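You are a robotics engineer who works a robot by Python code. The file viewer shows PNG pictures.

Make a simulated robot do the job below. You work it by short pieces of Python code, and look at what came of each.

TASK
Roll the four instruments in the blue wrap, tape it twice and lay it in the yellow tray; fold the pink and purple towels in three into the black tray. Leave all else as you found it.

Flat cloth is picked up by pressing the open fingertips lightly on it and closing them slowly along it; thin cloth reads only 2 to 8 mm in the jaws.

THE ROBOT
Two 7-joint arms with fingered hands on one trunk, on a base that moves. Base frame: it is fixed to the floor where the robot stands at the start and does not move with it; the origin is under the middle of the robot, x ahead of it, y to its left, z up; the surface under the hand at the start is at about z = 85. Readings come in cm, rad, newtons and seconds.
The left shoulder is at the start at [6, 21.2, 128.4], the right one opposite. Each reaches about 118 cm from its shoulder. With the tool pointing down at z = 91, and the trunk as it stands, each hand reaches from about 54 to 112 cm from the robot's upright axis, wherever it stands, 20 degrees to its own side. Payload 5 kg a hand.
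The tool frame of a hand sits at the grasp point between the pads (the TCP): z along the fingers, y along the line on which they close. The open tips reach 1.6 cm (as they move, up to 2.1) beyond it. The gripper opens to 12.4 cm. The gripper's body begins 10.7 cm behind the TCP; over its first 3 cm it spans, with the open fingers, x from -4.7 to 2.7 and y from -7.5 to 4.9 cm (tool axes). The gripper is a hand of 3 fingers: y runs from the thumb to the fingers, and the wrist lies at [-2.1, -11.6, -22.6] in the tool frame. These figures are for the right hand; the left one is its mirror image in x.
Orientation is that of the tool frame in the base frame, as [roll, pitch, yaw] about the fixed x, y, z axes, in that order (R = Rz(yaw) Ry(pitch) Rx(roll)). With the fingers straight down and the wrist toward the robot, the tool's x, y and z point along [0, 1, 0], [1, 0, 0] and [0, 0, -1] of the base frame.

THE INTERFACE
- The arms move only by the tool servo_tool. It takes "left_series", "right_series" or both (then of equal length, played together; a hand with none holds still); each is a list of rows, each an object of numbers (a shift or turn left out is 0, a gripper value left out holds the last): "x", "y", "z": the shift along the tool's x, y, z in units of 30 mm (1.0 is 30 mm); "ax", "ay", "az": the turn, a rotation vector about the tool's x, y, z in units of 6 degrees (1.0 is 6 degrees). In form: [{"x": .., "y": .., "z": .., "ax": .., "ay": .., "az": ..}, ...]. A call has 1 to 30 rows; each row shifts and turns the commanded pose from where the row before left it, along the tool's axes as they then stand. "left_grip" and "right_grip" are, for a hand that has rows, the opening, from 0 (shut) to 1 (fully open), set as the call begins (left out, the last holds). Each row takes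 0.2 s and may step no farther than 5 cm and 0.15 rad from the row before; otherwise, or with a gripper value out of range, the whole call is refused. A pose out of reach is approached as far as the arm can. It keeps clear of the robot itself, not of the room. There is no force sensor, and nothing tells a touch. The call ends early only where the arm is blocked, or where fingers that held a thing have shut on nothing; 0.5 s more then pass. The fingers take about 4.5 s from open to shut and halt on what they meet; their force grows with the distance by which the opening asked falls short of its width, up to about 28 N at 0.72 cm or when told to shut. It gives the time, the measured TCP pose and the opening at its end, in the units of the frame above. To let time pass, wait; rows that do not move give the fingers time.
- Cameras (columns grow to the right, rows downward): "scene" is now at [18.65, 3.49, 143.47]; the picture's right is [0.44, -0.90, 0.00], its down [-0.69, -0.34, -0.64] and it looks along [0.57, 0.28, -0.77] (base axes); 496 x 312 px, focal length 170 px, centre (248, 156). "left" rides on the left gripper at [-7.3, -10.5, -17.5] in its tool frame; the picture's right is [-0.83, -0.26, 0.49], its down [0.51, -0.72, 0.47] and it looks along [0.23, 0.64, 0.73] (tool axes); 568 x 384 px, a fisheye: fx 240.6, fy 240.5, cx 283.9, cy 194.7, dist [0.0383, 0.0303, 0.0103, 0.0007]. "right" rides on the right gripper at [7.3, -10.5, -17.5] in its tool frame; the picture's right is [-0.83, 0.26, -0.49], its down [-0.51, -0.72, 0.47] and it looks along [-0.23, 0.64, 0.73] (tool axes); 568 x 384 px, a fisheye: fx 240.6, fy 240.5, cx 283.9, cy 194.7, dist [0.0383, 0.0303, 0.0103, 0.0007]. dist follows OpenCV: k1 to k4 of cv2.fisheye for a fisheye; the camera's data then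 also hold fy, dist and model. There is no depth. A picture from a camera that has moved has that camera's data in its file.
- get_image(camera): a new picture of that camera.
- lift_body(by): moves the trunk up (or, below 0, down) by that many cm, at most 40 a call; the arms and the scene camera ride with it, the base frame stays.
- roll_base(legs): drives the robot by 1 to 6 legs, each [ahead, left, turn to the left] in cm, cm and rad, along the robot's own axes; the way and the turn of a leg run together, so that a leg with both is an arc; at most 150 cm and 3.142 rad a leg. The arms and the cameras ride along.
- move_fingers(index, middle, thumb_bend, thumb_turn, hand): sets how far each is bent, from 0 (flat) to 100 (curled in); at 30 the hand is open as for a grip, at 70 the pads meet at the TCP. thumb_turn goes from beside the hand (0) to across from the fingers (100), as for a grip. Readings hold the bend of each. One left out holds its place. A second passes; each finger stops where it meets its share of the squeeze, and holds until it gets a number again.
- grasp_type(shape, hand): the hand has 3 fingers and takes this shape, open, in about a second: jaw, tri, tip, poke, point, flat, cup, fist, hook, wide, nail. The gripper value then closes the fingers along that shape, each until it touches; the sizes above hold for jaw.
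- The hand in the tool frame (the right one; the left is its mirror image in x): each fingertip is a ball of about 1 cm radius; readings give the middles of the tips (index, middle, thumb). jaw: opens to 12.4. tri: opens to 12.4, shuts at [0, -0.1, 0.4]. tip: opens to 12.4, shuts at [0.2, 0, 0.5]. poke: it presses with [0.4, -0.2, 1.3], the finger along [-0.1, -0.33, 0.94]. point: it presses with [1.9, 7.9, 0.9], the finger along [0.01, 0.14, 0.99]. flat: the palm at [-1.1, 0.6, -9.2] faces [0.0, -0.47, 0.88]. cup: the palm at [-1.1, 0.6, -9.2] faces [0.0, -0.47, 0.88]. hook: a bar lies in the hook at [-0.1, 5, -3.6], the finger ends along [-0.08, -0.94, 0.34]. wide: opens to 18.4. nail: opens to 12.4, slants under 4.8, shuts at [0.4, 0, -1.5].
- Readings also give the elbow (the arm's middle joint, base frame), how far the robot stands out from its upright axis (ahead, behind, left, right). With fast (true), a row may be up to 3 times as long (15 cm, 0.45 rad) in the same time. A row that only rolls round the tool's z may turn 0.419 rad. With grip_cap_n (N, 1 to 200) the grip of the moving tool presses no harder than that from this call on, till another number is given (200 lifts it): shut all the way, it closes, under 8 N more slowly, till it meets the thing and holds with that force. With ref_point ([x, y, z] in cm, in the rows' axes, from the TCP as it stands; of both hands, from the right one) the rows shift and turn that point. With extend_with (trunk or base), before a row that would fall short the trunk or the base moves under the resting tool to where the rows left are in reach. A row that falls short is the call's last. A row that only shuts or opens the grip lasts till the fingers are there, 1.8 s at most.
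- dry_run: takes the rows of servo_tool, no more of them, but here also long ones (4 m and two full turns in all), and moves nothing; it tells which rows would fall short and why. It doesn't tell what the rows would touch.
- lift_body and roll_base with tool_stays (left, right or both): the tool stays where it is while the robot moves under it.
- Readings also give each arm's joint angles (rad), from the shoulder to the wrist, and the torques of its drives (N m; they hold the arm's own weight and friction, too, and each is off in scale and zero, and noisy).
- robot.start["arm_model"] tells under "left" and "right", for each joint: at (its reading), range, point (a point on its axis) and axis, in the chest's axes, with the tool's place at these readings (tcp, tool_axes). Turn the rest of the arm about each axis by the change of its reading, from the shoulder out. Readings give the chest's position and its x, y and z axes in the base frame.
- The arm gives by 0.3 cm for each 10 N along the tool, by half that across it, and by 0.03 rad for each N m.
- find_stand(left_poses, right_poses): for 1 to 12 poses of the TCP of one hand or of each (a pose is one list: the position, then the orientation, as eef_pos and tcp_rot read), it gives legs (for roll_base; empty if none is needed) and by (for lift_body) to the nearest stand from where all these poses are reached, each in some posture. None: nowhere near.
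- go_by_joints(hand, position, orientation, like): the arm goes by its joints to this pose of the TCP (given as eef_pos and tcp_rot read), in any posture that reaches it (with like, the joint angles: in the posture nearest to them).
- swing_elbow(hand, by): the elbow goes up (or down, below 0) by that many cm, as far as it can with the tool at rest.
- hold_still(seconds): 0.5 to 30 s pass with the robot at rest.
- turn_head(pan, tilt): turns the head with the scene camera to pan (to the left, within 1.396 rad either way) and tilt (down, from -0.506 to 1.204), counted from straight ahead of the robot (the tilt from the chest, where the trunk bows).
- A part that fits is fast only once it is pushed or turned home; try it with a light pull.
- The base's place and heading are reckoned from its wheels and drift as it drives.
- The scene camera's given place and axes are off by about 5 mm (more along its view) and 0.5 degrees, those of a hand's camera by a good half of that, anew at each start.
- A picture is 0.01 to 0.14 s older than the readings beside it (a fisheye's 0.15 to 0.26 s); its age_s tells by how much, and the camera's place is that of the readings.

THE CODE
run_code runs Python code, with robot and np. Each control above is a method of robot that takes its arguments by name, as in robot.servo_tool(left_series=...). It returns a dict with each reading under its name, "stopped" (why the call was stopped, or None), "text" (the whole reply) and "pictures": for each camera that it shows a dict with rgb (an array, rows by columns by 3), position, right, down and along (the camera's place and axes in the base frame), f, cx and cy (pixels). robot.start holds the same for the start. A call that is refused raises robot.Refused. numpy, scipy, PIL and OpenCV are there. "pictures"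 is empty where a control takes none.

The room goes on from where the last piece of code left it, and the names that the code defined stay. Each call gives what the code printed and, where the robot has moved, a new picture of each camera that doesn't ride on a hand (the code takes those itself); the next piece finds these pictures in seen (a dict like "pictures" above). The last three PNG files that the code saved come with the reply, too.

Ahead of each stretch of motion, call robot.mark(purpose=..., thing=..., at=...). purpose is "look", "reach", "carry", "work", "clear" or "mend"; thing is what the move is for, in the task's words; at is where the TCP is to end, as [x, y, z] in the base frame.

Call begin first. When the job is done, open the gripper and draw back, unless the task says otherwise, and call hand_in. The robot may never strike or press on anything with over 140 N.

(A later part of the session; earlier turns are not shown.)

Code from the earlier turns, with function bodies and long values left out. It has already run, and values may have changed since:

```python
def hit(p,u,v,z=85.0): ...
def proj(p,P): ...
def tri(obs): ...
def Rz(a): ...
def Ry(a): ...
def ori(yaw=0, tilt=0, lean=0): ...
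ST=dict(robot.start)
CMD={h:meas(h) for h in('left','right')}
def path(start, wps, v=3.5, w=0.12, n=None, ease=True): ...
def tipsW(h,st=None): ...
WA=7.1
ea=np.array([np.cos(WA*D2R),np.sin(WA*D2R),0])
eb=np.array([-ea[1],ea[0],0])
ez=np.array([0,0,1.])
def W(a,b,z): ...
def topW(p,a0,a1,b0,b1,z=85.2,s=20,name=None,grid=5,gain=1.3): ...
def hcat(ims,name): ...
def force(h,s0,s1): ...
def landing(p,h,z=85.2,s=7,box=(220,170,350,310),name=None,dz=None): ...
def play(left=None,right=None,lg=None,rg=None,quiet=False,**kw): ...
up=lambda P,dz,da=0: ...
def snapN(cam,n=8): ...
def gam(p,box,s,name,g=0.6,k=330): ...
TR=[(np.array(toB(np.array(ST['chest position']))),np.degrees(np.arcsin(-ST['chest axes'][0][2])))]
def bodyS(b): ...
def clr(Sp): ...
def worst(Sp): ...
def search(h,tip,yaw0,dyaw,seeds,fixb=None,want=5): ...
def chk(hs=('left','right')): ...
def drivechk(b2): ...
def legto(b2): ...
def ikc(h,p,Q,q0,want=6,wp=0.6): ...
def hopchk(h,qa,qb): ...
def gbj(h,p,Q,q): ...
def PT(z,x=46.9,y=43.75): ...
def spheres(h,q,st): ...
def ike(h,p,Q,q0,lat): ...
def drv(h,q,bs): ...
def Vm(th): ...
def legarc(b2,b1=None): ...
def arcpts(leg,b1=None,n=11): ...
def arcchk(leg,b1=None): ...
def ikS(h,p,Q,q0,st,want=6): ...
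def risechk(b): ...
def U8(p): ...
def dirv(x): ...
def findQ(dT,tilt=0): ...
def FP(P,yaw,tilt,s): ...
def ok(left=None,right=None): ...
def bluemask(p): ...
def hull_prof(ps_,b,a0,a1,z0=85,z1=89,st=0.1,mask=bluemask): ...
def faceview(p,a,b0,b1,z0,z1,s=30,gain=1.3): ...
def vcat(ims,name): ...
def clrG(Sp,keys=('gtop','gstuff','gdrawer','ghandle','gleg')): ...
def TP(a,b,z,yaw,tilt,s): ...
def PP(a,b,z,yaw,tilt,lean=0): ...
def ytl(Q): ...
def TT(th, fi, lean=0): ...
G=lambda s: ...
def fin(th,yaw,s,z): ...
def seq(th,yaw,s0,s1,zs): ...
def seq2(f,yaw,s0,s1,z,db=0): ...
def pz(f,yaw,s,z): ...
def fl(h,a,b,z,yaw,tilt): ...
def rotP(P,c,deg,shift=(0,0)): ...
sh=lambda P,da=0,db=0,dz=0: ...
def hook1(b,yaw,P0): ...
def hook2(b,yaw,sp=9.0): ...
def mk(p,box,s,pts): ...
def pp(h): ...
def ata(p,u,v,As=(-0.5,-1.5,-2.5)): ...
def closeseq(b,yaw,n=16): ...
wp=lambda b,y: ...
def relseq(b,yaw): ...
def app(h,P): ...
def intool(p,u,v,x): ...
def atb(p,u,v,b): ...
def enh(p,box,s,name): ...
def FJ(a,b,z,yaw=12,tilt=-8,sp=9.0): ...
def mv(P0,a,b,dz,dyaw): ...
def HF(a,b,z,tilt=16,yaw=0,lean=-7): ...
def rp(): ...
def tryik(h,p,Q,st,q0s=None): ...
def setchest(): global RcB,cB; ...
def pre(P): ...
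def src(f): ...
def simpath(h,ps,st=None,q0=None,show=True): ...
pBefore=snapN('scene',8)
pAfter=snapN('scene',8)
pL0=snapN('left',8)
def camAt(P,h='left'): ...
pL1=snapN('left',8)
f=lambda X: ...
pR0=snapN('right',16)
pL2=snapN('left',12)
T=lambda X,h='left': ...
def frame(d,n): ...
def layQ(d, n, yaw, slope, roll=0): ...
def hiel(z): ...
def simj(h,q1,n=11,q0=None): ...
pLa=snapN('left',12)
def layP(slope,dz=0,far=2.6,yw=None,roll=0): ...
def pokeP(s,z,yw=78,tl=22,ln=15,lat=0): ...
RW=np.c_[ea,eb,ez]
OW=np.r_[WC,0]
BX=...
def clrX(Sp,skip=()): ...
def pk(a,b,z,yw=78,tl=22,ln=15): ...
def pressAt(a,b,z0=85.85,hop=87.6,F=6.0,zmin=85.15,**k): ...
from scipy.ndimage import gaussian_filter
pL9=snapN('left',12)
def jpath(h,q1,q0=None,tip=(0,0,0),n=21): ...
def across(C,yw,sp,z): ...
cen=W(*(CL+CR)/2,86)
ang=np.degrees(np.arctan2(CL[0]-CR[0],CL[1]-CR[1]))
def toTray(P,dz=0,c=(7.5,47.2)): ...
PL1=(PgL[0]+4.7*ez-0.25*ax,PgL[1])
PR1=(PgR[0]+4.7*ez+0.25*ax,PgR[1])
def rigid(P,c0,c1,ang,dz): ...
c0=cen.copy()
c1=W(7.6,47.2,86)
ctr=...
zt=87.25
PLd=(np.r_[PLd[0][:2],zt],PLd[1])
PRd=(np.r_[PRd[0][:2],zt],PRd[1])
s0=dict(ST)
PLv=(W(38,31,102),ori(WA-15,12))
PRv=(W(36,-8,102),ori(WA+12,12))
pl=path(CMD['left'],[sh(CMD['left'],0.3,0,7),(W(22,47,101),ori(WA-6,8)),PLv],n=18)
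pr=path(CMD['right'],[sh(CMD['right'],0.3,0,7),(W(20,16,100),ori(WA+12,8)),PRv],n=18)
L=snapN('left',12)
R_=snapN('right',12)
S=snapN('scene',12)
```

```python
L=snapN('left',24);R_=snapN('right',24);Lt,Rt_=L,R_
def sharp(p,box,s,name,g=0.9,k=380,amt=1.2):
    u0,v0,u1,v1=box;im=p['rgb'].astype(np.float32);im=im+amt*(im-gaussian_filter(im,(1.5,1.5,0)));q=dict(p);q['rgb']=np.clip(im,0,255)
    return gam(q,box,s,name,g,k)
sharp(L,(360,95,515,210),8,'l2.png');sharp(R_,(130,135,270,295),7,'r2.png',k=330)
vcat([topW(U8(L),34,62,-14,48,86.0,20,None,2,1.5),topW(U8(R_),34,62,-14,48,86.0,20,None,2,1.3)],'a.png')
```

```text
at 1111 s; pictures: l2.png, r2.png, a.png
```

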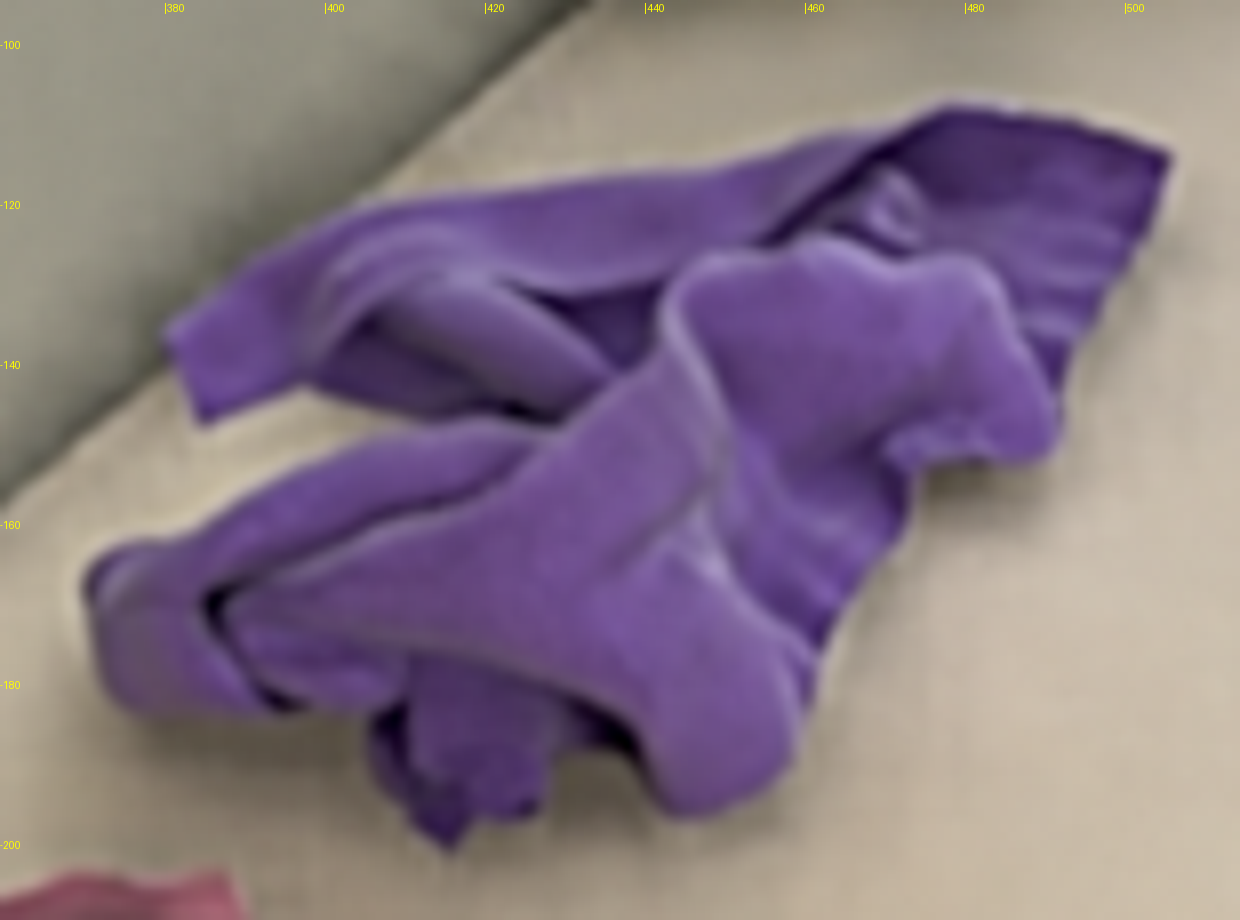

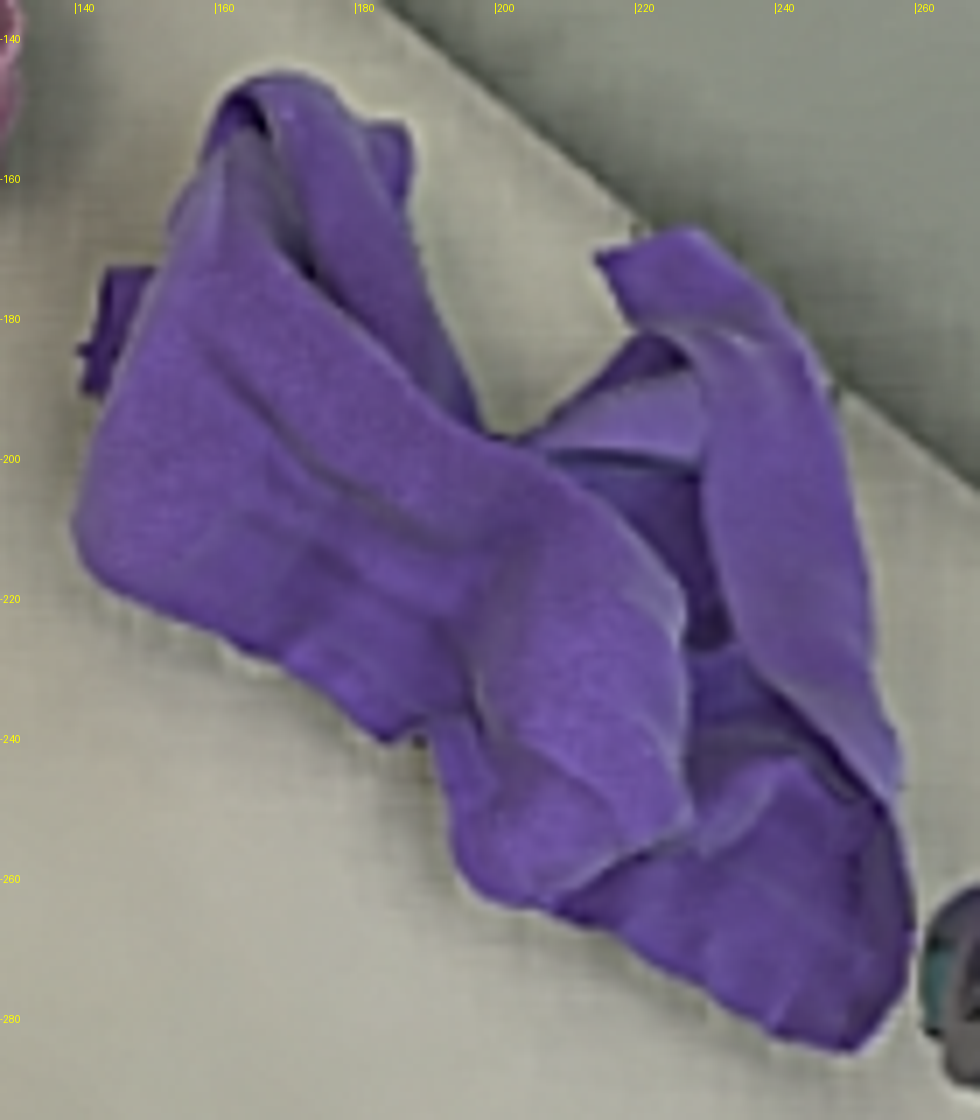

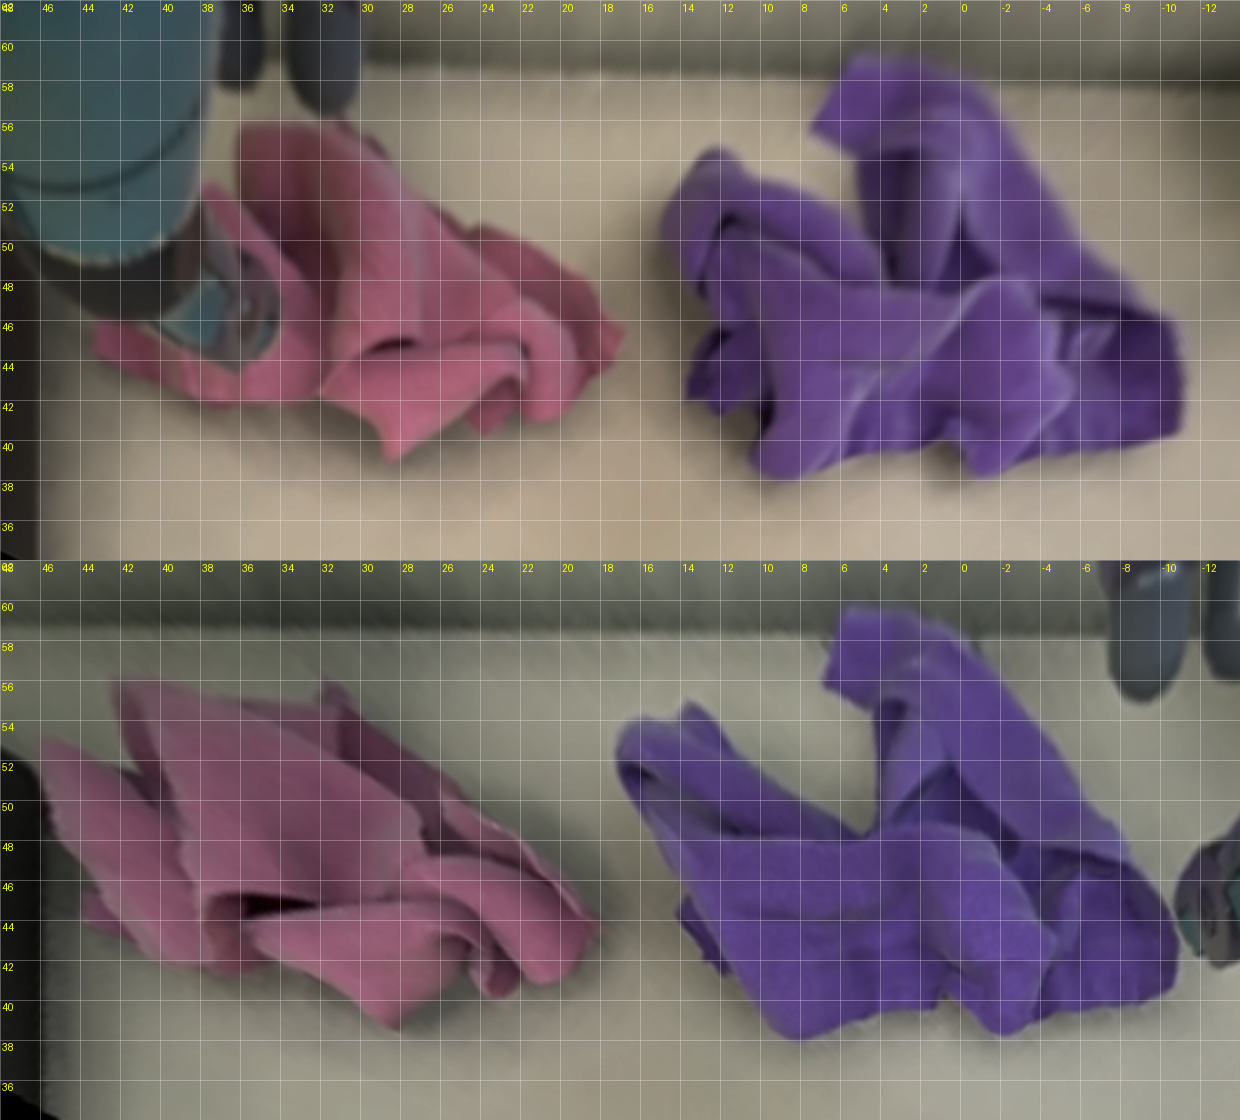

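```python
for nm,o in dict(A=[(L,385,147.5),(R_,214,171)],A2=[(L,379.5,135.5),(R_,228.5,167)],B=[(L,506,114),(R_,251,285)],Btop=[(L,477,106.5),(R_,257,251)],leftpoint=[(L,416,201),(R_,140.5,184.5)],pinkN=[(L,354.5,281),(R_,67,136)]).items():
    X,r=tri(o);print(nm,f(X),r)
print(TR)
# black tray from the scene and the left pictures
print('rim FR',f(tri([(pL2,472,119),(pL0,390,153),(pAfter,211.5,147.5)])[0]),'rim FL',f(tri([(pL2,351.5,188),(pL1,438,177),(pAfter,165,141.5)])[0]))
print('bottom NL',f(hit(pL2,394,287)),f(hit(pL1,423,286.5)),'NR',f(hit(pL0,421,263)),f(hit(pAfter,192,186.3)))
print('rim NL',f(tri([(pL2,381,266),(pL1,415,265)])[0]))
hcat([topW(U8(pAfter),18,64,42,90,85.2,13,None,2,2.2),topW(U8(pAfter),18,64,42,90,90,13,None,2,2.2)],'a.png')
```

```text
A [56.17  7.07 85.5 ] [0.06 0.06]
A2 [58.9   5.56 86.46] [0.03 0.03]
B [ 40.23 -10.49  86.39] [0.11 0.11]
Btop [44.77 -8.28 88.16] [0.13 0.13]
leftpoint [42.51 13.26 85.16] [0.02 0.02]
pinkN [38.75 28.59 86.11] [0.21 0.21]
[(array([ -1.22580654,   0.29647651, 137.44      ]), np.float64(8.957396203543787)), (array([ 7.48652616e+00, -9.44776482e-02,  1.12620000e+02]), np.float64(34.74371172173552)), (array([15.28991645, -0.09463072, 84.33      ]), np.float64(47.64653016050114)), (array([ 1.56432677e+01, -2.59788549e-02,  8.42800000e+01]), np.float64(47.65885933342182)), (array([ 1.5646154e+01, -3.5553260e-02,  8.4200000e+01]), np.float64(47.66271841653154)), (array([15.46319145, -0.32048447, 84.22      ]), np.float64(47.670812385177065)), (array([15.52325434,  0.28596299, 84.23      ]), np.float64(47.66271841653154)), (array([  7.36059991,   0.27743275, 114.33      ]), np.float64(33.86963767953894)), (array([ -1.73167777,   0.26812704, 138.16      ]), np.float64(6.67301605341728)), (array([ -1.70027027,   0.27181064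, 138.13      ]), np.float64(6.765403312888152)), (array([-1.37754748e+00,  1.14729823e-01,  1.38130000e+02]), np.float64(6.741969971224594)), (array([ -1.34081854,   0.16001762, 138.09      ]), np.float64(6.822976151355572)), (array([-1.81016144e+00, -4.37670676e-02,  1.38130000e+02]), np.float64(6.730589962055613))]
rim FR [52.38 46.24 89.44] rim FL [53.44 80.38 88.87]
bottom NL [22.82 79.4  85.  ] [23.09 80.33 85.  ] NR [23.03 46.93 85.  ] [24.65 47.17 85.  ]
rim NL [22.06 79.49 90.5 ]
at 1111 s; pictures: a.png
```

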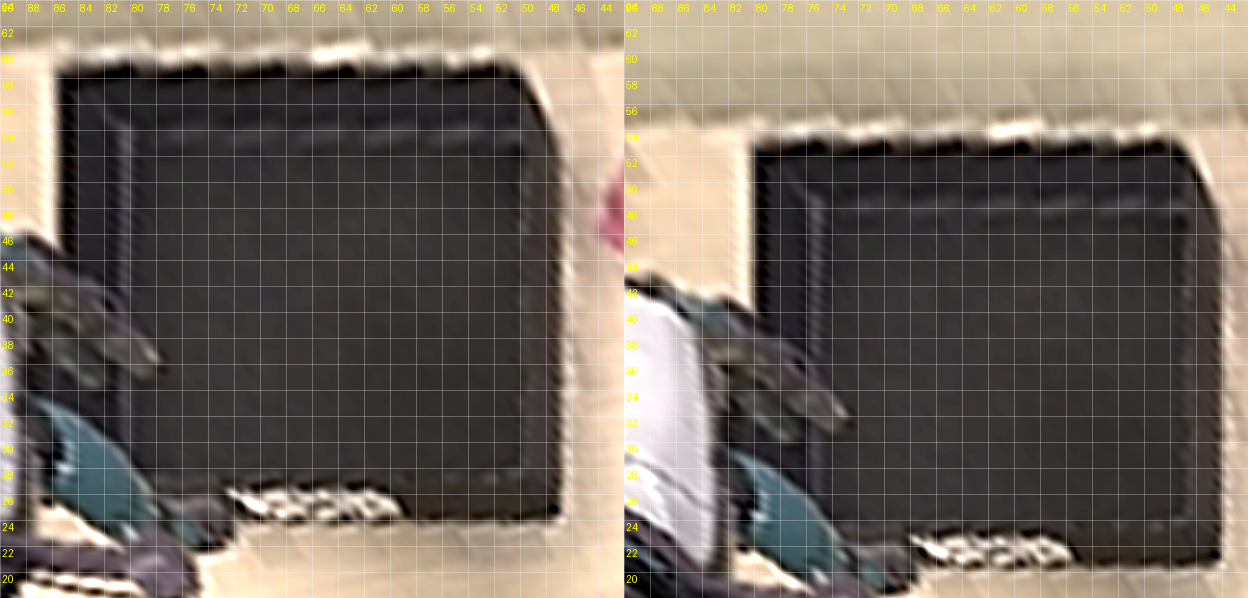

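```python
Cc=W(43,12.5,85.5);ims=[]
for p in (Lt,pLa,pL0,pL9 if False else pAfter,Rt_):
    u,v=proj(p,Cc);u=int(u);v=int(v);d=np.linalg.norm(np.array(p['position'])-Cc);w=int(np.clip(p['f']*7/d if np.isscalar(p['f']) else 30,14,45))
    H_,W_=p['rgb'].shape[:2];box=(max(0,u-w),max(0,v-w),min(W_,u+w),min(H_,v+w))
    if box[2]-box[0]>10:ims.append(sharp(p,box,max(6,600//(2*w)),'t.png',0.7,380,0.8).resize((600,600)))
hcat(ims[:2],'a.png');hcat(ims[2:],'b.png')
sharp(Lt,(255,195,400,320),8,'l2.png',k=340)
```

```text
at 1111 s; pictures: a.png, b.png, l2.png
```

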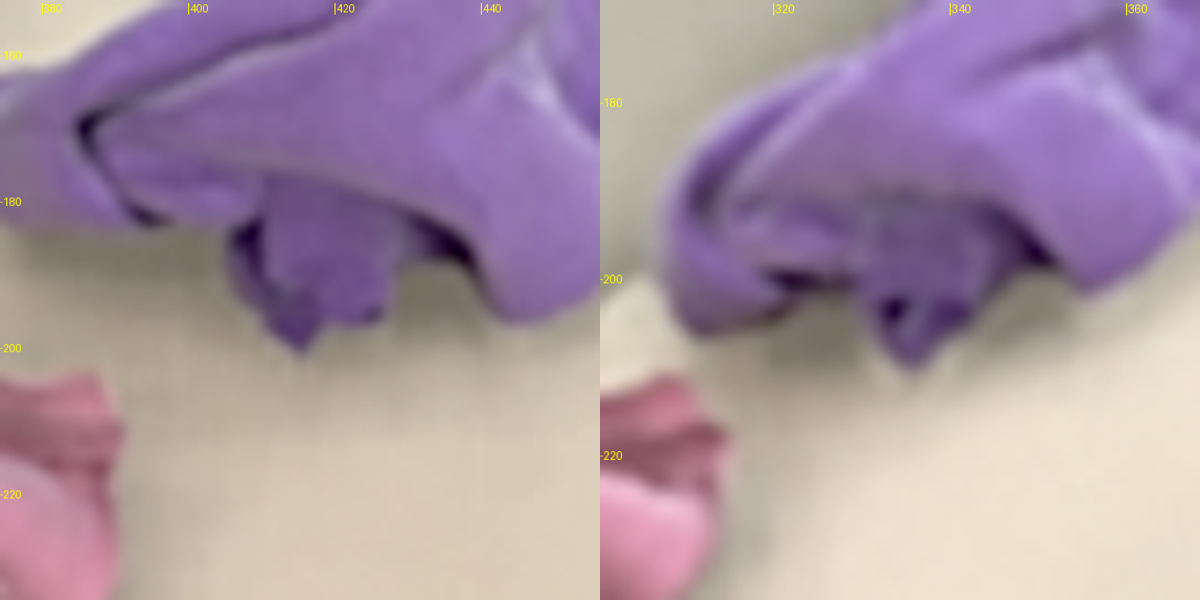

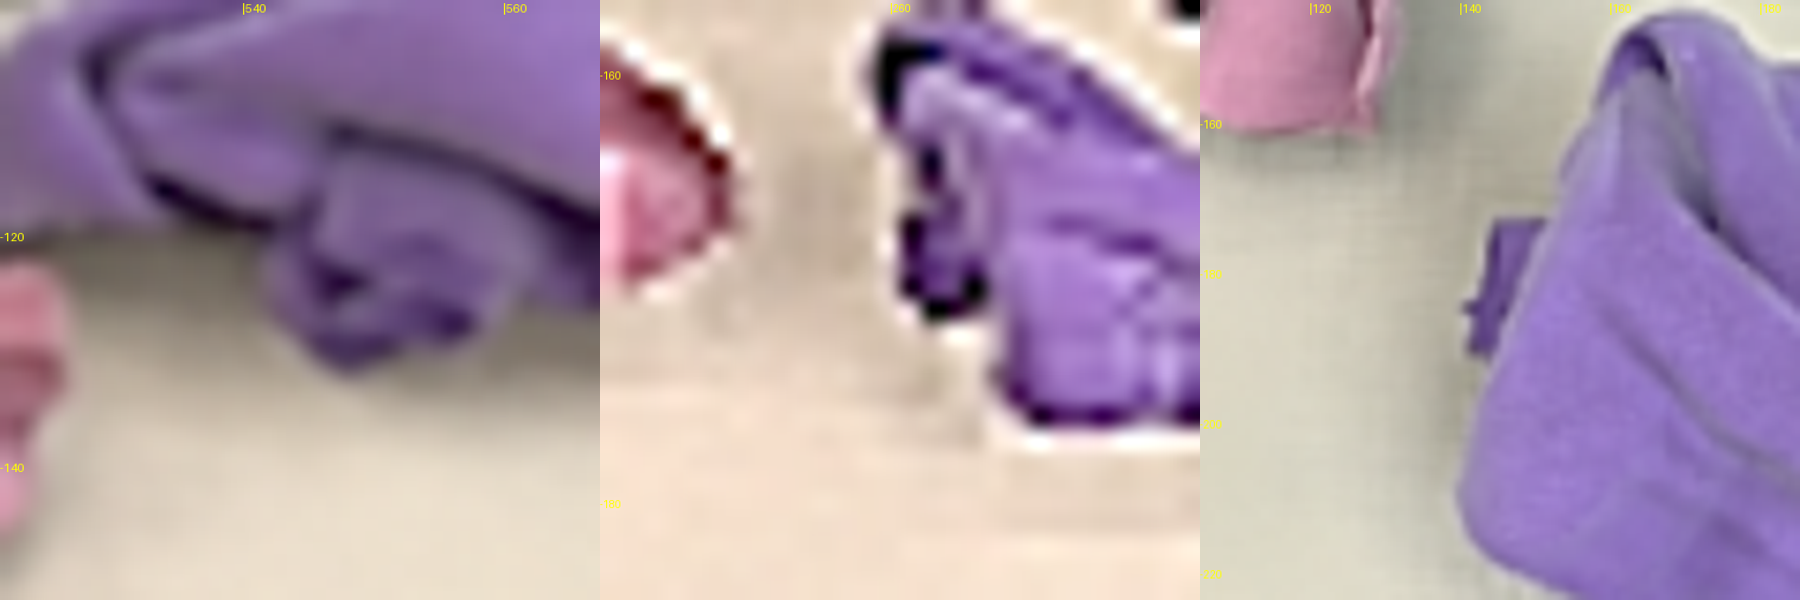

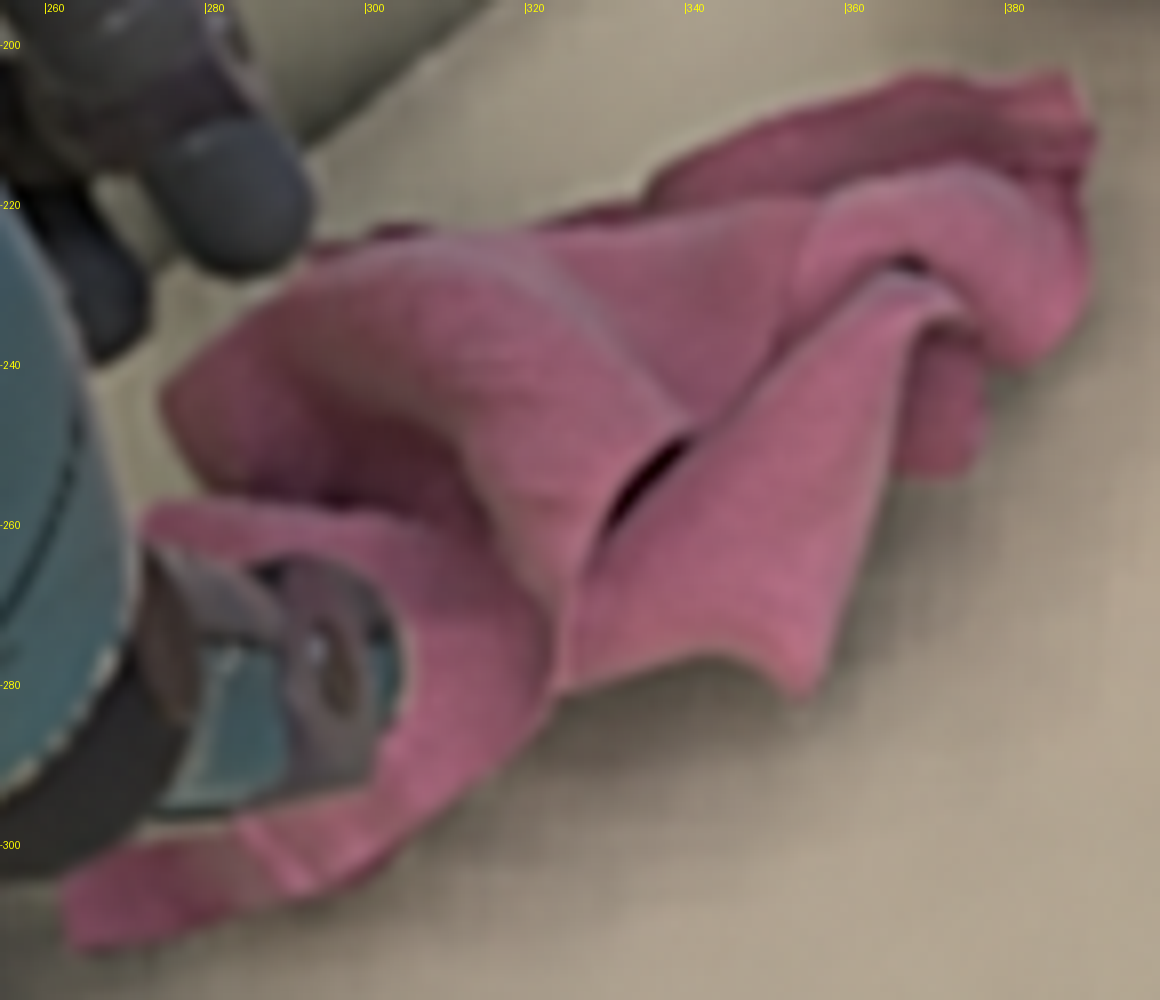

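```python
print('sign TL',f(tri([(pAfter,347.3,133),(pBefore,297.3,109),(pR0,475,141)])[0]),tri([(pAfter,347.3,133),(pBefore,297.3,109),(pR0,475,141)])[1])
print('sign TR',f(tri([(pAfter,448.3,143),(pBefore,367.7,109)])[0]))
print('sign BL',f(tri([(Rt_,323.5,361.5),(pLa,458,110.5),(pBefore,295.5,158)])[0]))
for nm,o in dict(Cnear=[(Lt,426,196),(Rt_,142,190.5)],Cfar=[(Lt,406,188),(Rt_,144.5,172.5)],lobeN=[(Lt,446,196),(Rt_,141,214)],fold=[(Lt,470,117),(Rt_,242,242.5)]).items():
    X,r=tri(o);print(nm,f(X),r)
print([f(hit(Rt_,u,v,85.2)).tolist() for u,v in[(220,270),(230,277),(240,283),(250,285)]],[f(hit(Lt,u,v,85.2)).tolist() for u,v in[(494,136),(499,126),(503,120)]])
```

```text
sign TL [ 51.03 -26.38 111.82] [0.22 0.59 0.77]
sign TR [ 50.17 -66.53 112.55]
sign BL [ 36.56 -26.87  85.26]
Cnear [41.47 11.9  85.75] [0.01 0.01]
Cfar [43.51 13.53 87.56] [0.33 0.33]
lobeN [39.37  9.43 84.33] [0.28 0.28]
fold [44.76 -5.65 87.58] [0.12 0.12]
[[39.94, -5.52, 85.2], [40.02, -7.35, 85.2], [40.22, -9.13, 85.2], [41.0, -10.63, 85.2]] [[39.84, -5.38, 85.2], [40.33, -8.18, 85.2], [40.48, -10.04, 85.2]]
at 1111 s; pictures: none, as the robot has not moved
```

```python
sl_=np.arctan2(14.5,26.6);Rs=RW@Ry(np.degrees(sl_));BX['sign']=(W(36.6,0,85.2),Rs,np.array([-0.5,-67,0]),np.array([1.5,-26.3,31.]))
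BX['btray']=(OW,RW,np.array([22.6,46.4,85]),np.array([52.8,80.2,90.]))
PgL=across(np.array([42.6,12.1]),6,5.8,85.92);PgR=across(np.array([41.05,-9.3]),52,6.2,85.92)
pl=path(CMD['left'],[(W(41.5,15,95),ori(WA+2,4)),up(PgL,4.2)],v=3);N=max(len(pl),9)
pl=path(CMD['left'],[(W(41.5,15,95),ori(WA+2,4)),up(PgL,4.2)],n=N);pr=path(CMD['right'],[up(PgR,4.2)],n=N)
q,_=simpath('right',pr+[PgR]);print(clrX(spheres('right',q,ST)[0][:12]));simpath('left',pl+[PgL])
if ok(pl+[PgL],pr+[PgR]):
    robot.mark(purpose='reach',thing='purple towel',at=[float(x) for x in PgR[0]])
    play(pl,pr,lg=G(5.8),rg=G(6.2),quiet=True)
L=snapN('left',10);R_=snapN('right',10)
landing(U8(L),'left',85.3,7,(240,170,400,330),'l2.png');landing(U8(R_),'right',85.3,7,(170,170,330,330),'r2.png')
```

```text
right max e 0.0 max a 0.0 min clr (51.0, 'gtop', 18) end q [ 0.97  0.86 -1.09  1.42  1.33 -0.77 -0.3 ] elbow [57.0, -51.0, 117.0]
(6.4, 'sign', 11)
left max e 0.0 max a 0.0 min clr (30.4, 'gstuff', 6) end q [ 1.48  0.23 -1.89  1.25  0.76 -0.88  1.36] elbow [47.0, 35.0, 127.0]
at 1114 s; pictures: scene, l2.png, tmp.png, r2.png
```

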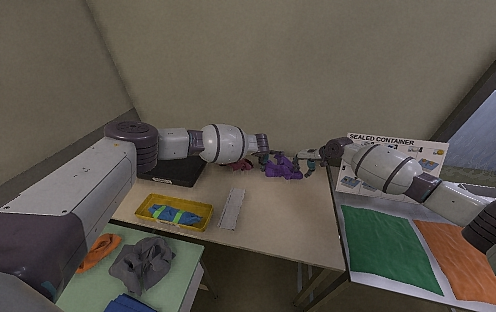

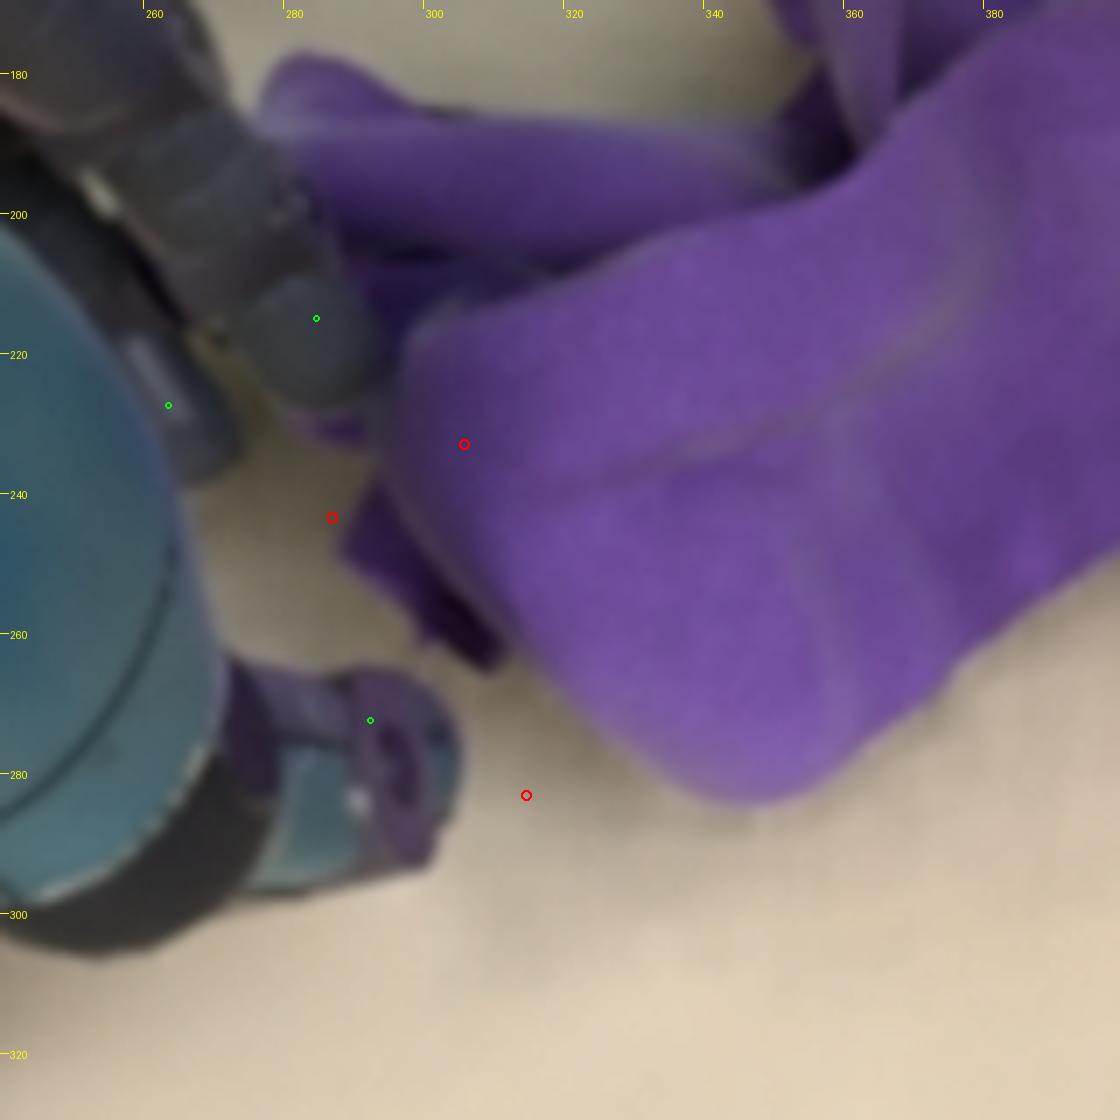

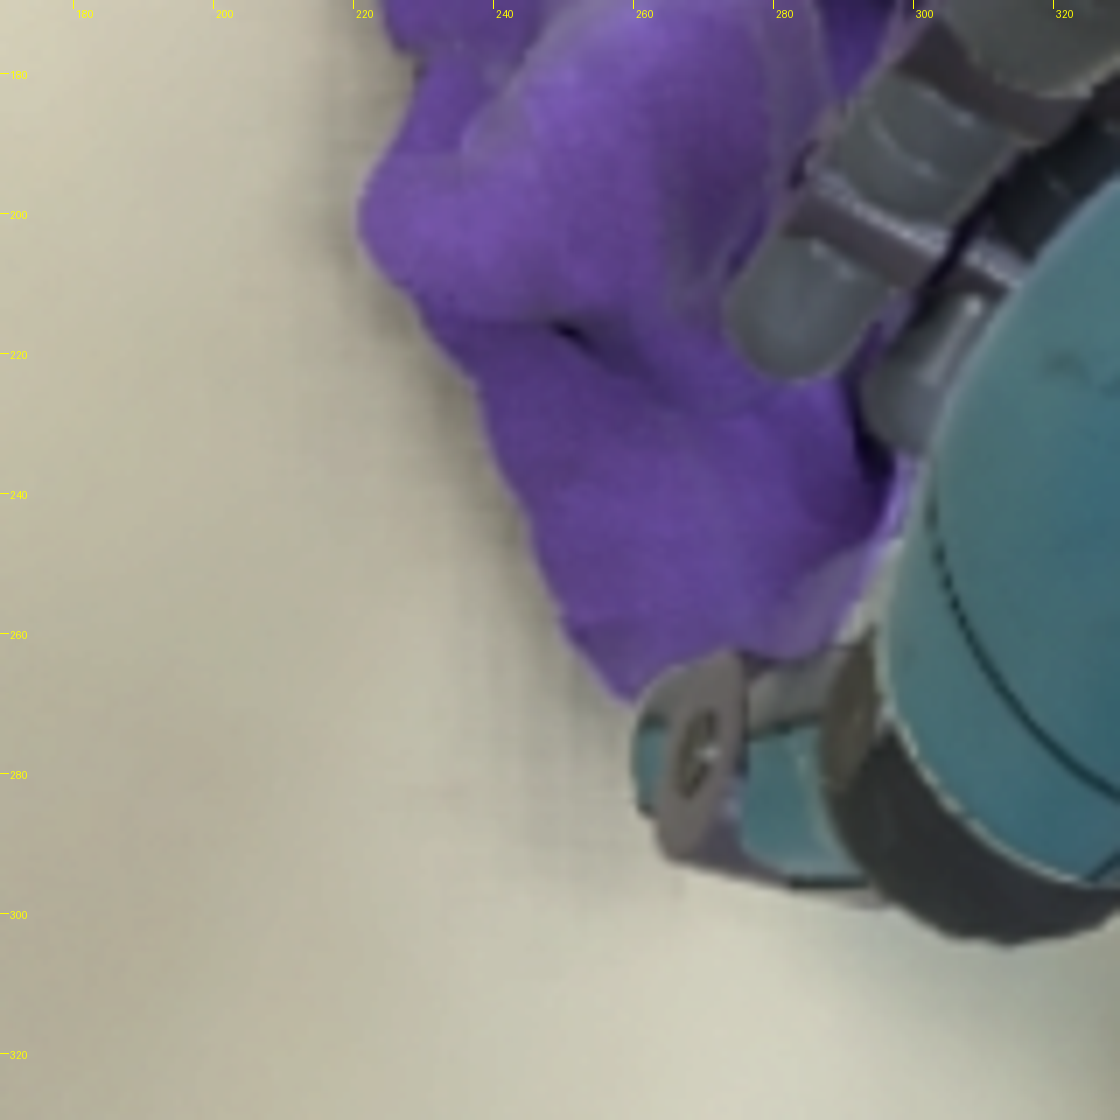

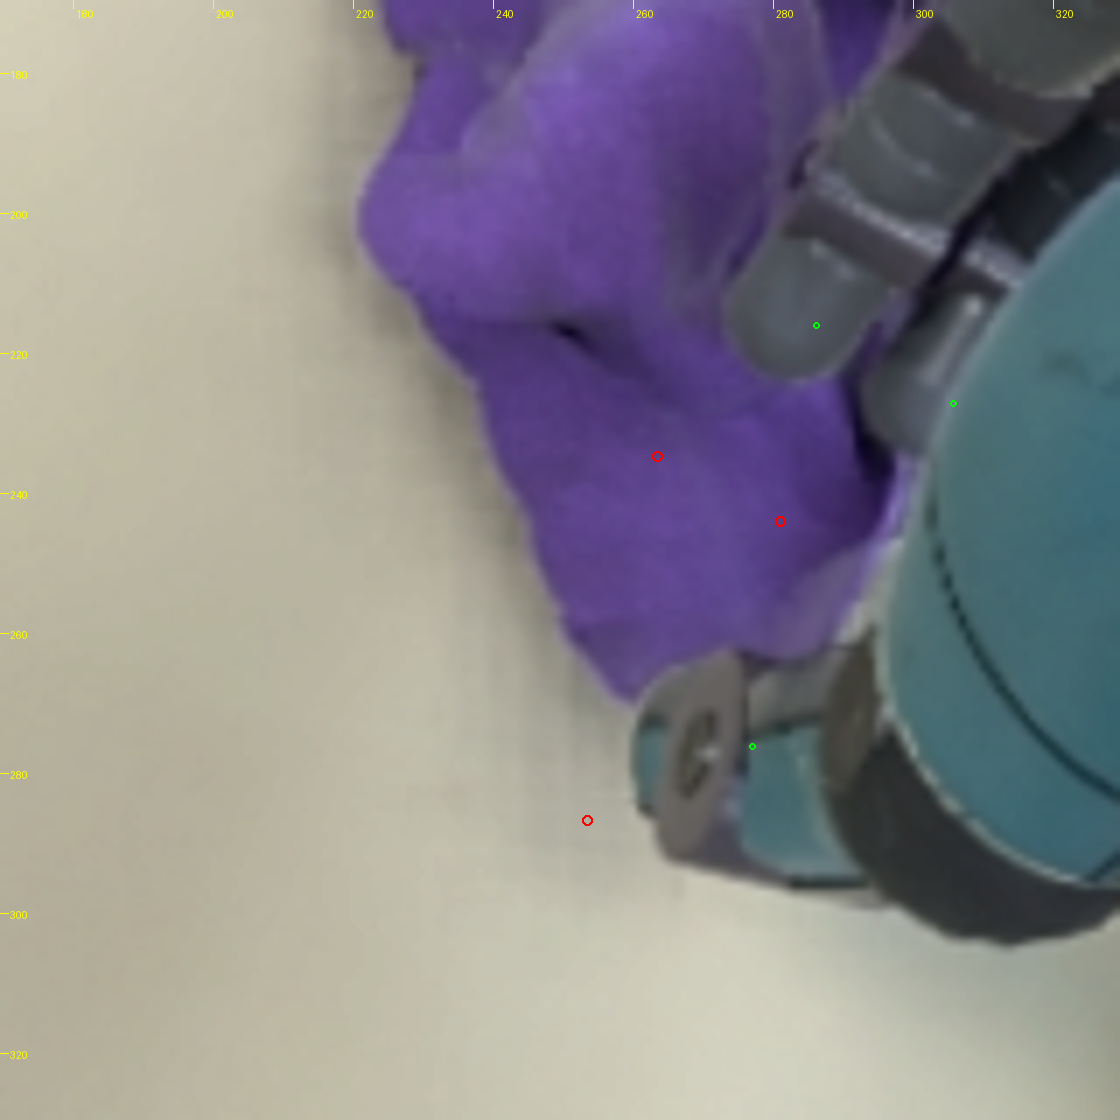

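```python
PgL=sh(PgL,0.3,0.15,0);s0=dict(ST)
pl=path(CMD['left'],[sh(PgL,0,1.1,2.8),sh(PgL,0,0.9,1.0),PgL],n=6);pr=path(CMD['right'],[up(PgR,1.5),PgR],n=6)
if ok(pl,pr):
    play(pl,pr,quiet=True)
    print(force('left',s0,ST),force('right',s0,ST))
    L0=snapN('left',6);R0p=snapN('right',6)
    pl=[sh(PgL,0,0,0.01*(i%2)) for i in range(9)];pr=[sh(PgR,0,0,0.01*(i%2)) for i in range(9)]
    play(pl,pr,lg=0.0,rg=0.0,grip_cap_n=24)
print(force('left',s0,ST),force('right',s0,ST));print([f(t) for t in tipsW('left')],[f(t) for t in tipsW('right')])
L=snapN('left',10);R_=snapN('right',10)
hcat([gam(L0,(240,190,350,300),6,'t.png',0.7,350),gam(L,(240,190,350,300),6,'t.png',0.7,350)],'l2.png');hcat([gam(R0p,(220,190,330,300),6,'t.png',0.7,330),gam(R_,(220,190,330,300),6,'t.png',0.7,330)],'r2.png')
```

```text
[-0.4  1.6  7.7] [ 0.6 -1.2  2.2]
left t 1122.8 pos [92.08 11.75 86.53] err [-0.12 -0.06  0.16] rot err [-0.1 -0.2 -0. ] w 0.0 tips [[-0.99, 0.3, 0.49], [1.55, -0.02, 0.46], [0.01, -0.73, 0.34]] 
   q [1.471, 0.237, -1.878, 1.251, 0.757, -0.883, 1.347] tau [42.62, -0.11, 15.94, -1.56, -0.73, 0.13, 0.18] elbow [47.3, 35.2, 126.5] bend [70.0, 72.0, 70.0, 100.0]
right t 1122.8 pos [93.29 -9.76 86.55] err [0.07 0.04 0.18] rot err [ 0.3 -0.3 -0. ] w 0.0 tips [[1.18, 0.21, 0.47], [-1.51, 0.15, 0.39], [0.01, -0.65, 0.44]] 
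   q [0.993, 0.871, -1.122, 1.428, 1.344, -0.752, -0.298] tau [40.32, 11.04, 17.76, 7.98, 0.49, 0.74, 0.08] elbow [57.52, -51.11, 117.61] bend [70.0, 72.0, 70.0, 100.0]
[-0.9 -1.   4.1] [ 0.1 -0.6  1.1]
[array([43.18, 11.25, 86.05]), array([42.6 , 13.74, 86.07]), array([42.05, 12.13, 86.18])] [array([40.33, -8.38, 86.08]), array([ 42.41, -10.09,  86.17]), array([40.72, -9.78, 86.1 ])]
at 1129 s; pictures: scene, l2.png, t.png, r2.png
```

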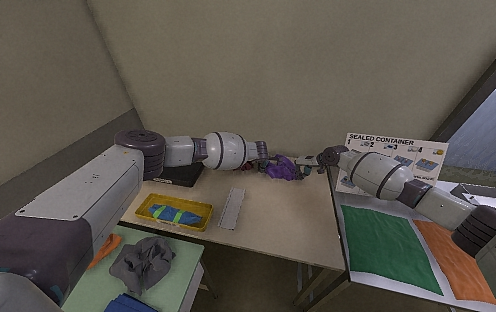

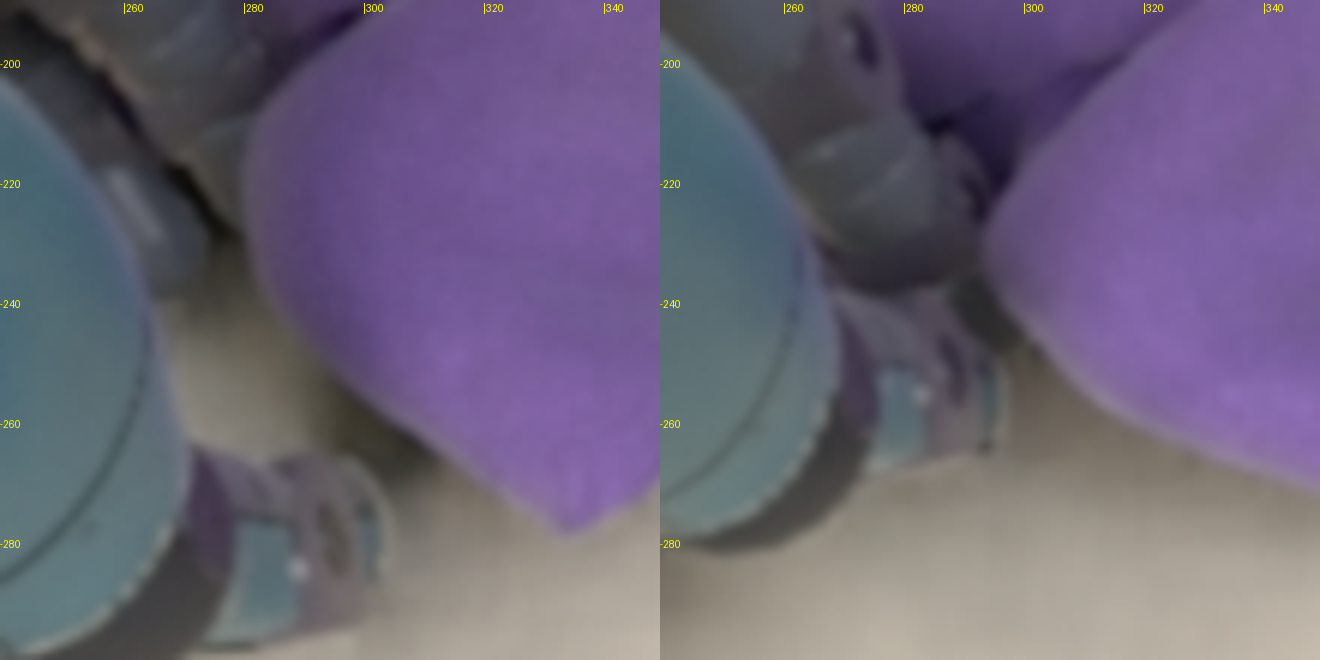

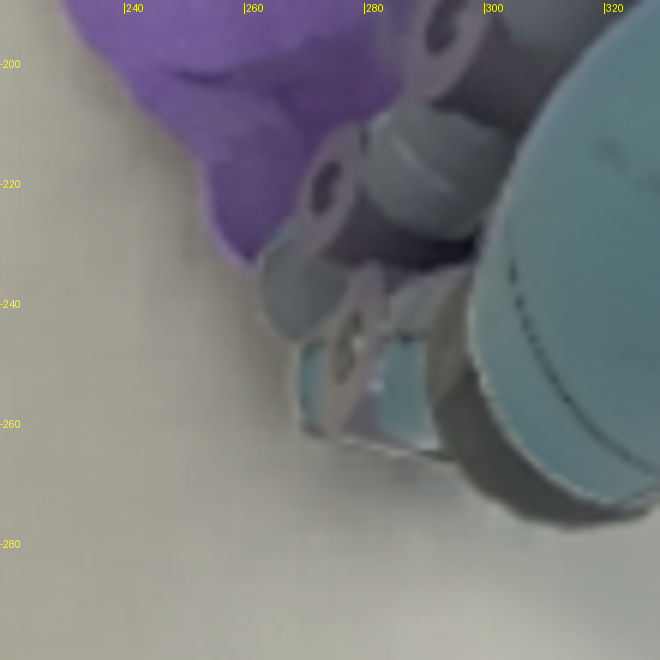

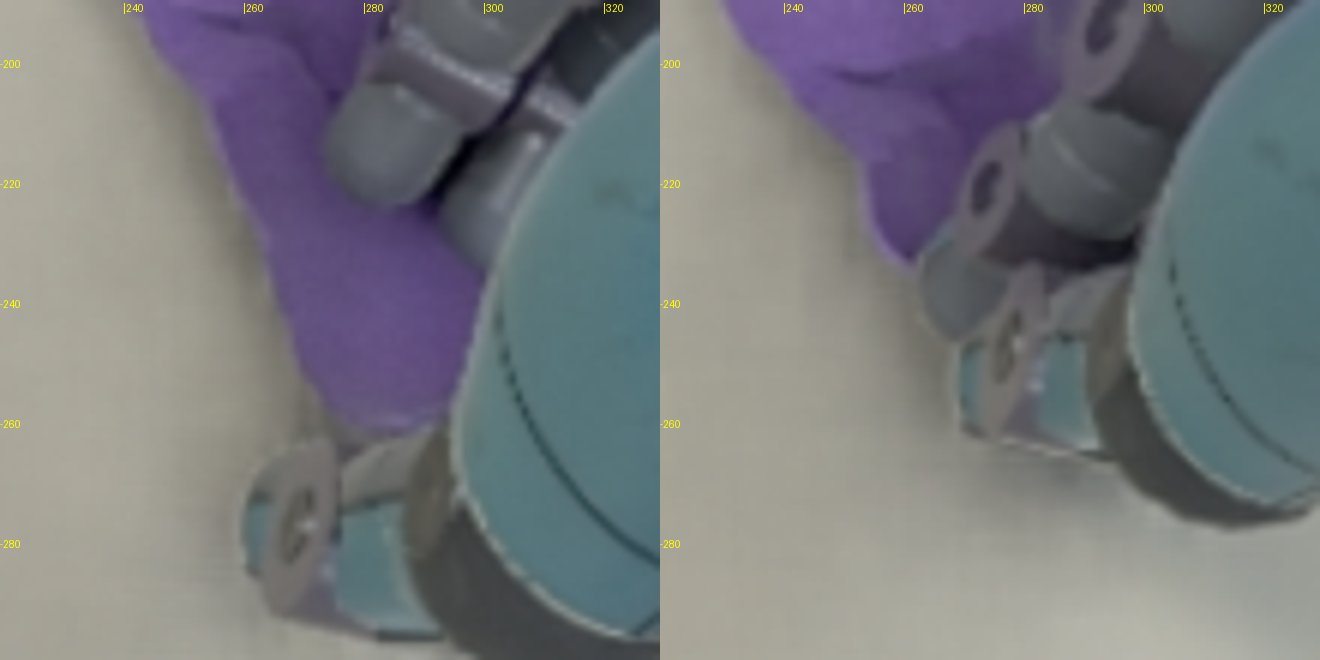

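```python
import inspect
pl0=snapN('left',4);pr0=snapN('right',4)
robot.mark(purpose='work',thing='purple towel',at=[float(x) for x in up(CMD['right'],5)[0]])
Lp=path(CMD['left'],[up(CMD['left'],5)],v=1.8);Rp=path(CMD['right'],[up(CMD['right'],5)],v=1.8)
if ok(Lp,Rp):
    r=play(Lp,Rp)
pl=snapN('left');pr=snapN('right');ps=snapN('scene')
gam(pl,(150,130,420,340),4,'a.png');gam(pr,(150,130,420,340),4,'b.png')
print(ST['left_fingertips'],ST['right_fingertips'])
```

```text
left t 1134.6 pos [92.09 11.85 91.29] err [-0.11  0.04 -0.08] rot err [-0.1 -0.2  0.1] w 0.0 tips [[-0.89, 0.52, 0.51], [1.58, 0.38, 0.56], [0.06, -0.86, 0.34]] 
   q [1.527, 0.264, -1.861, 1.316, 0.801, -0.932, 1.332] tau [47.74, -0.01, 17.0, 0.67, -0.85, -0.04, 0.27] elbow [47.2, 36.5, 129.3] bend [70.0, 71.0, 70.0, 100.0]
right t 1134.6 pos [93.34 -9.71 91.47] err [0.12 0.09 0.1 ] rot err [ 0.3 -0.3 -0. ] w 0.0 tips [[1.18, 0.21, 0.47], [-1.51, 0.15, 0.39], [0.01, -0.65, 0.44]] 
   q [1.031, 0.901, -1.1, 1.489, 1.342, -0.817, -0.253] tau [40.76, 10.76, 20.03, 7.81, 0.54, 0.7, 0.19] elbow [57.79, -52.1, 119.5] bend [70.0, 72.0, 70.0, 100.0]
[[-0.89, 0.52, 0.51], [1.58, 0.38, 0.56], [0.06, -0.86, 0.34]] [[1.18, 0.21, 0.47], [-1.51, 0.15, 0.39], [0.01, -0.65, 0.44]]
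at 1135 s; pictures: scene, a.png, b.png
```

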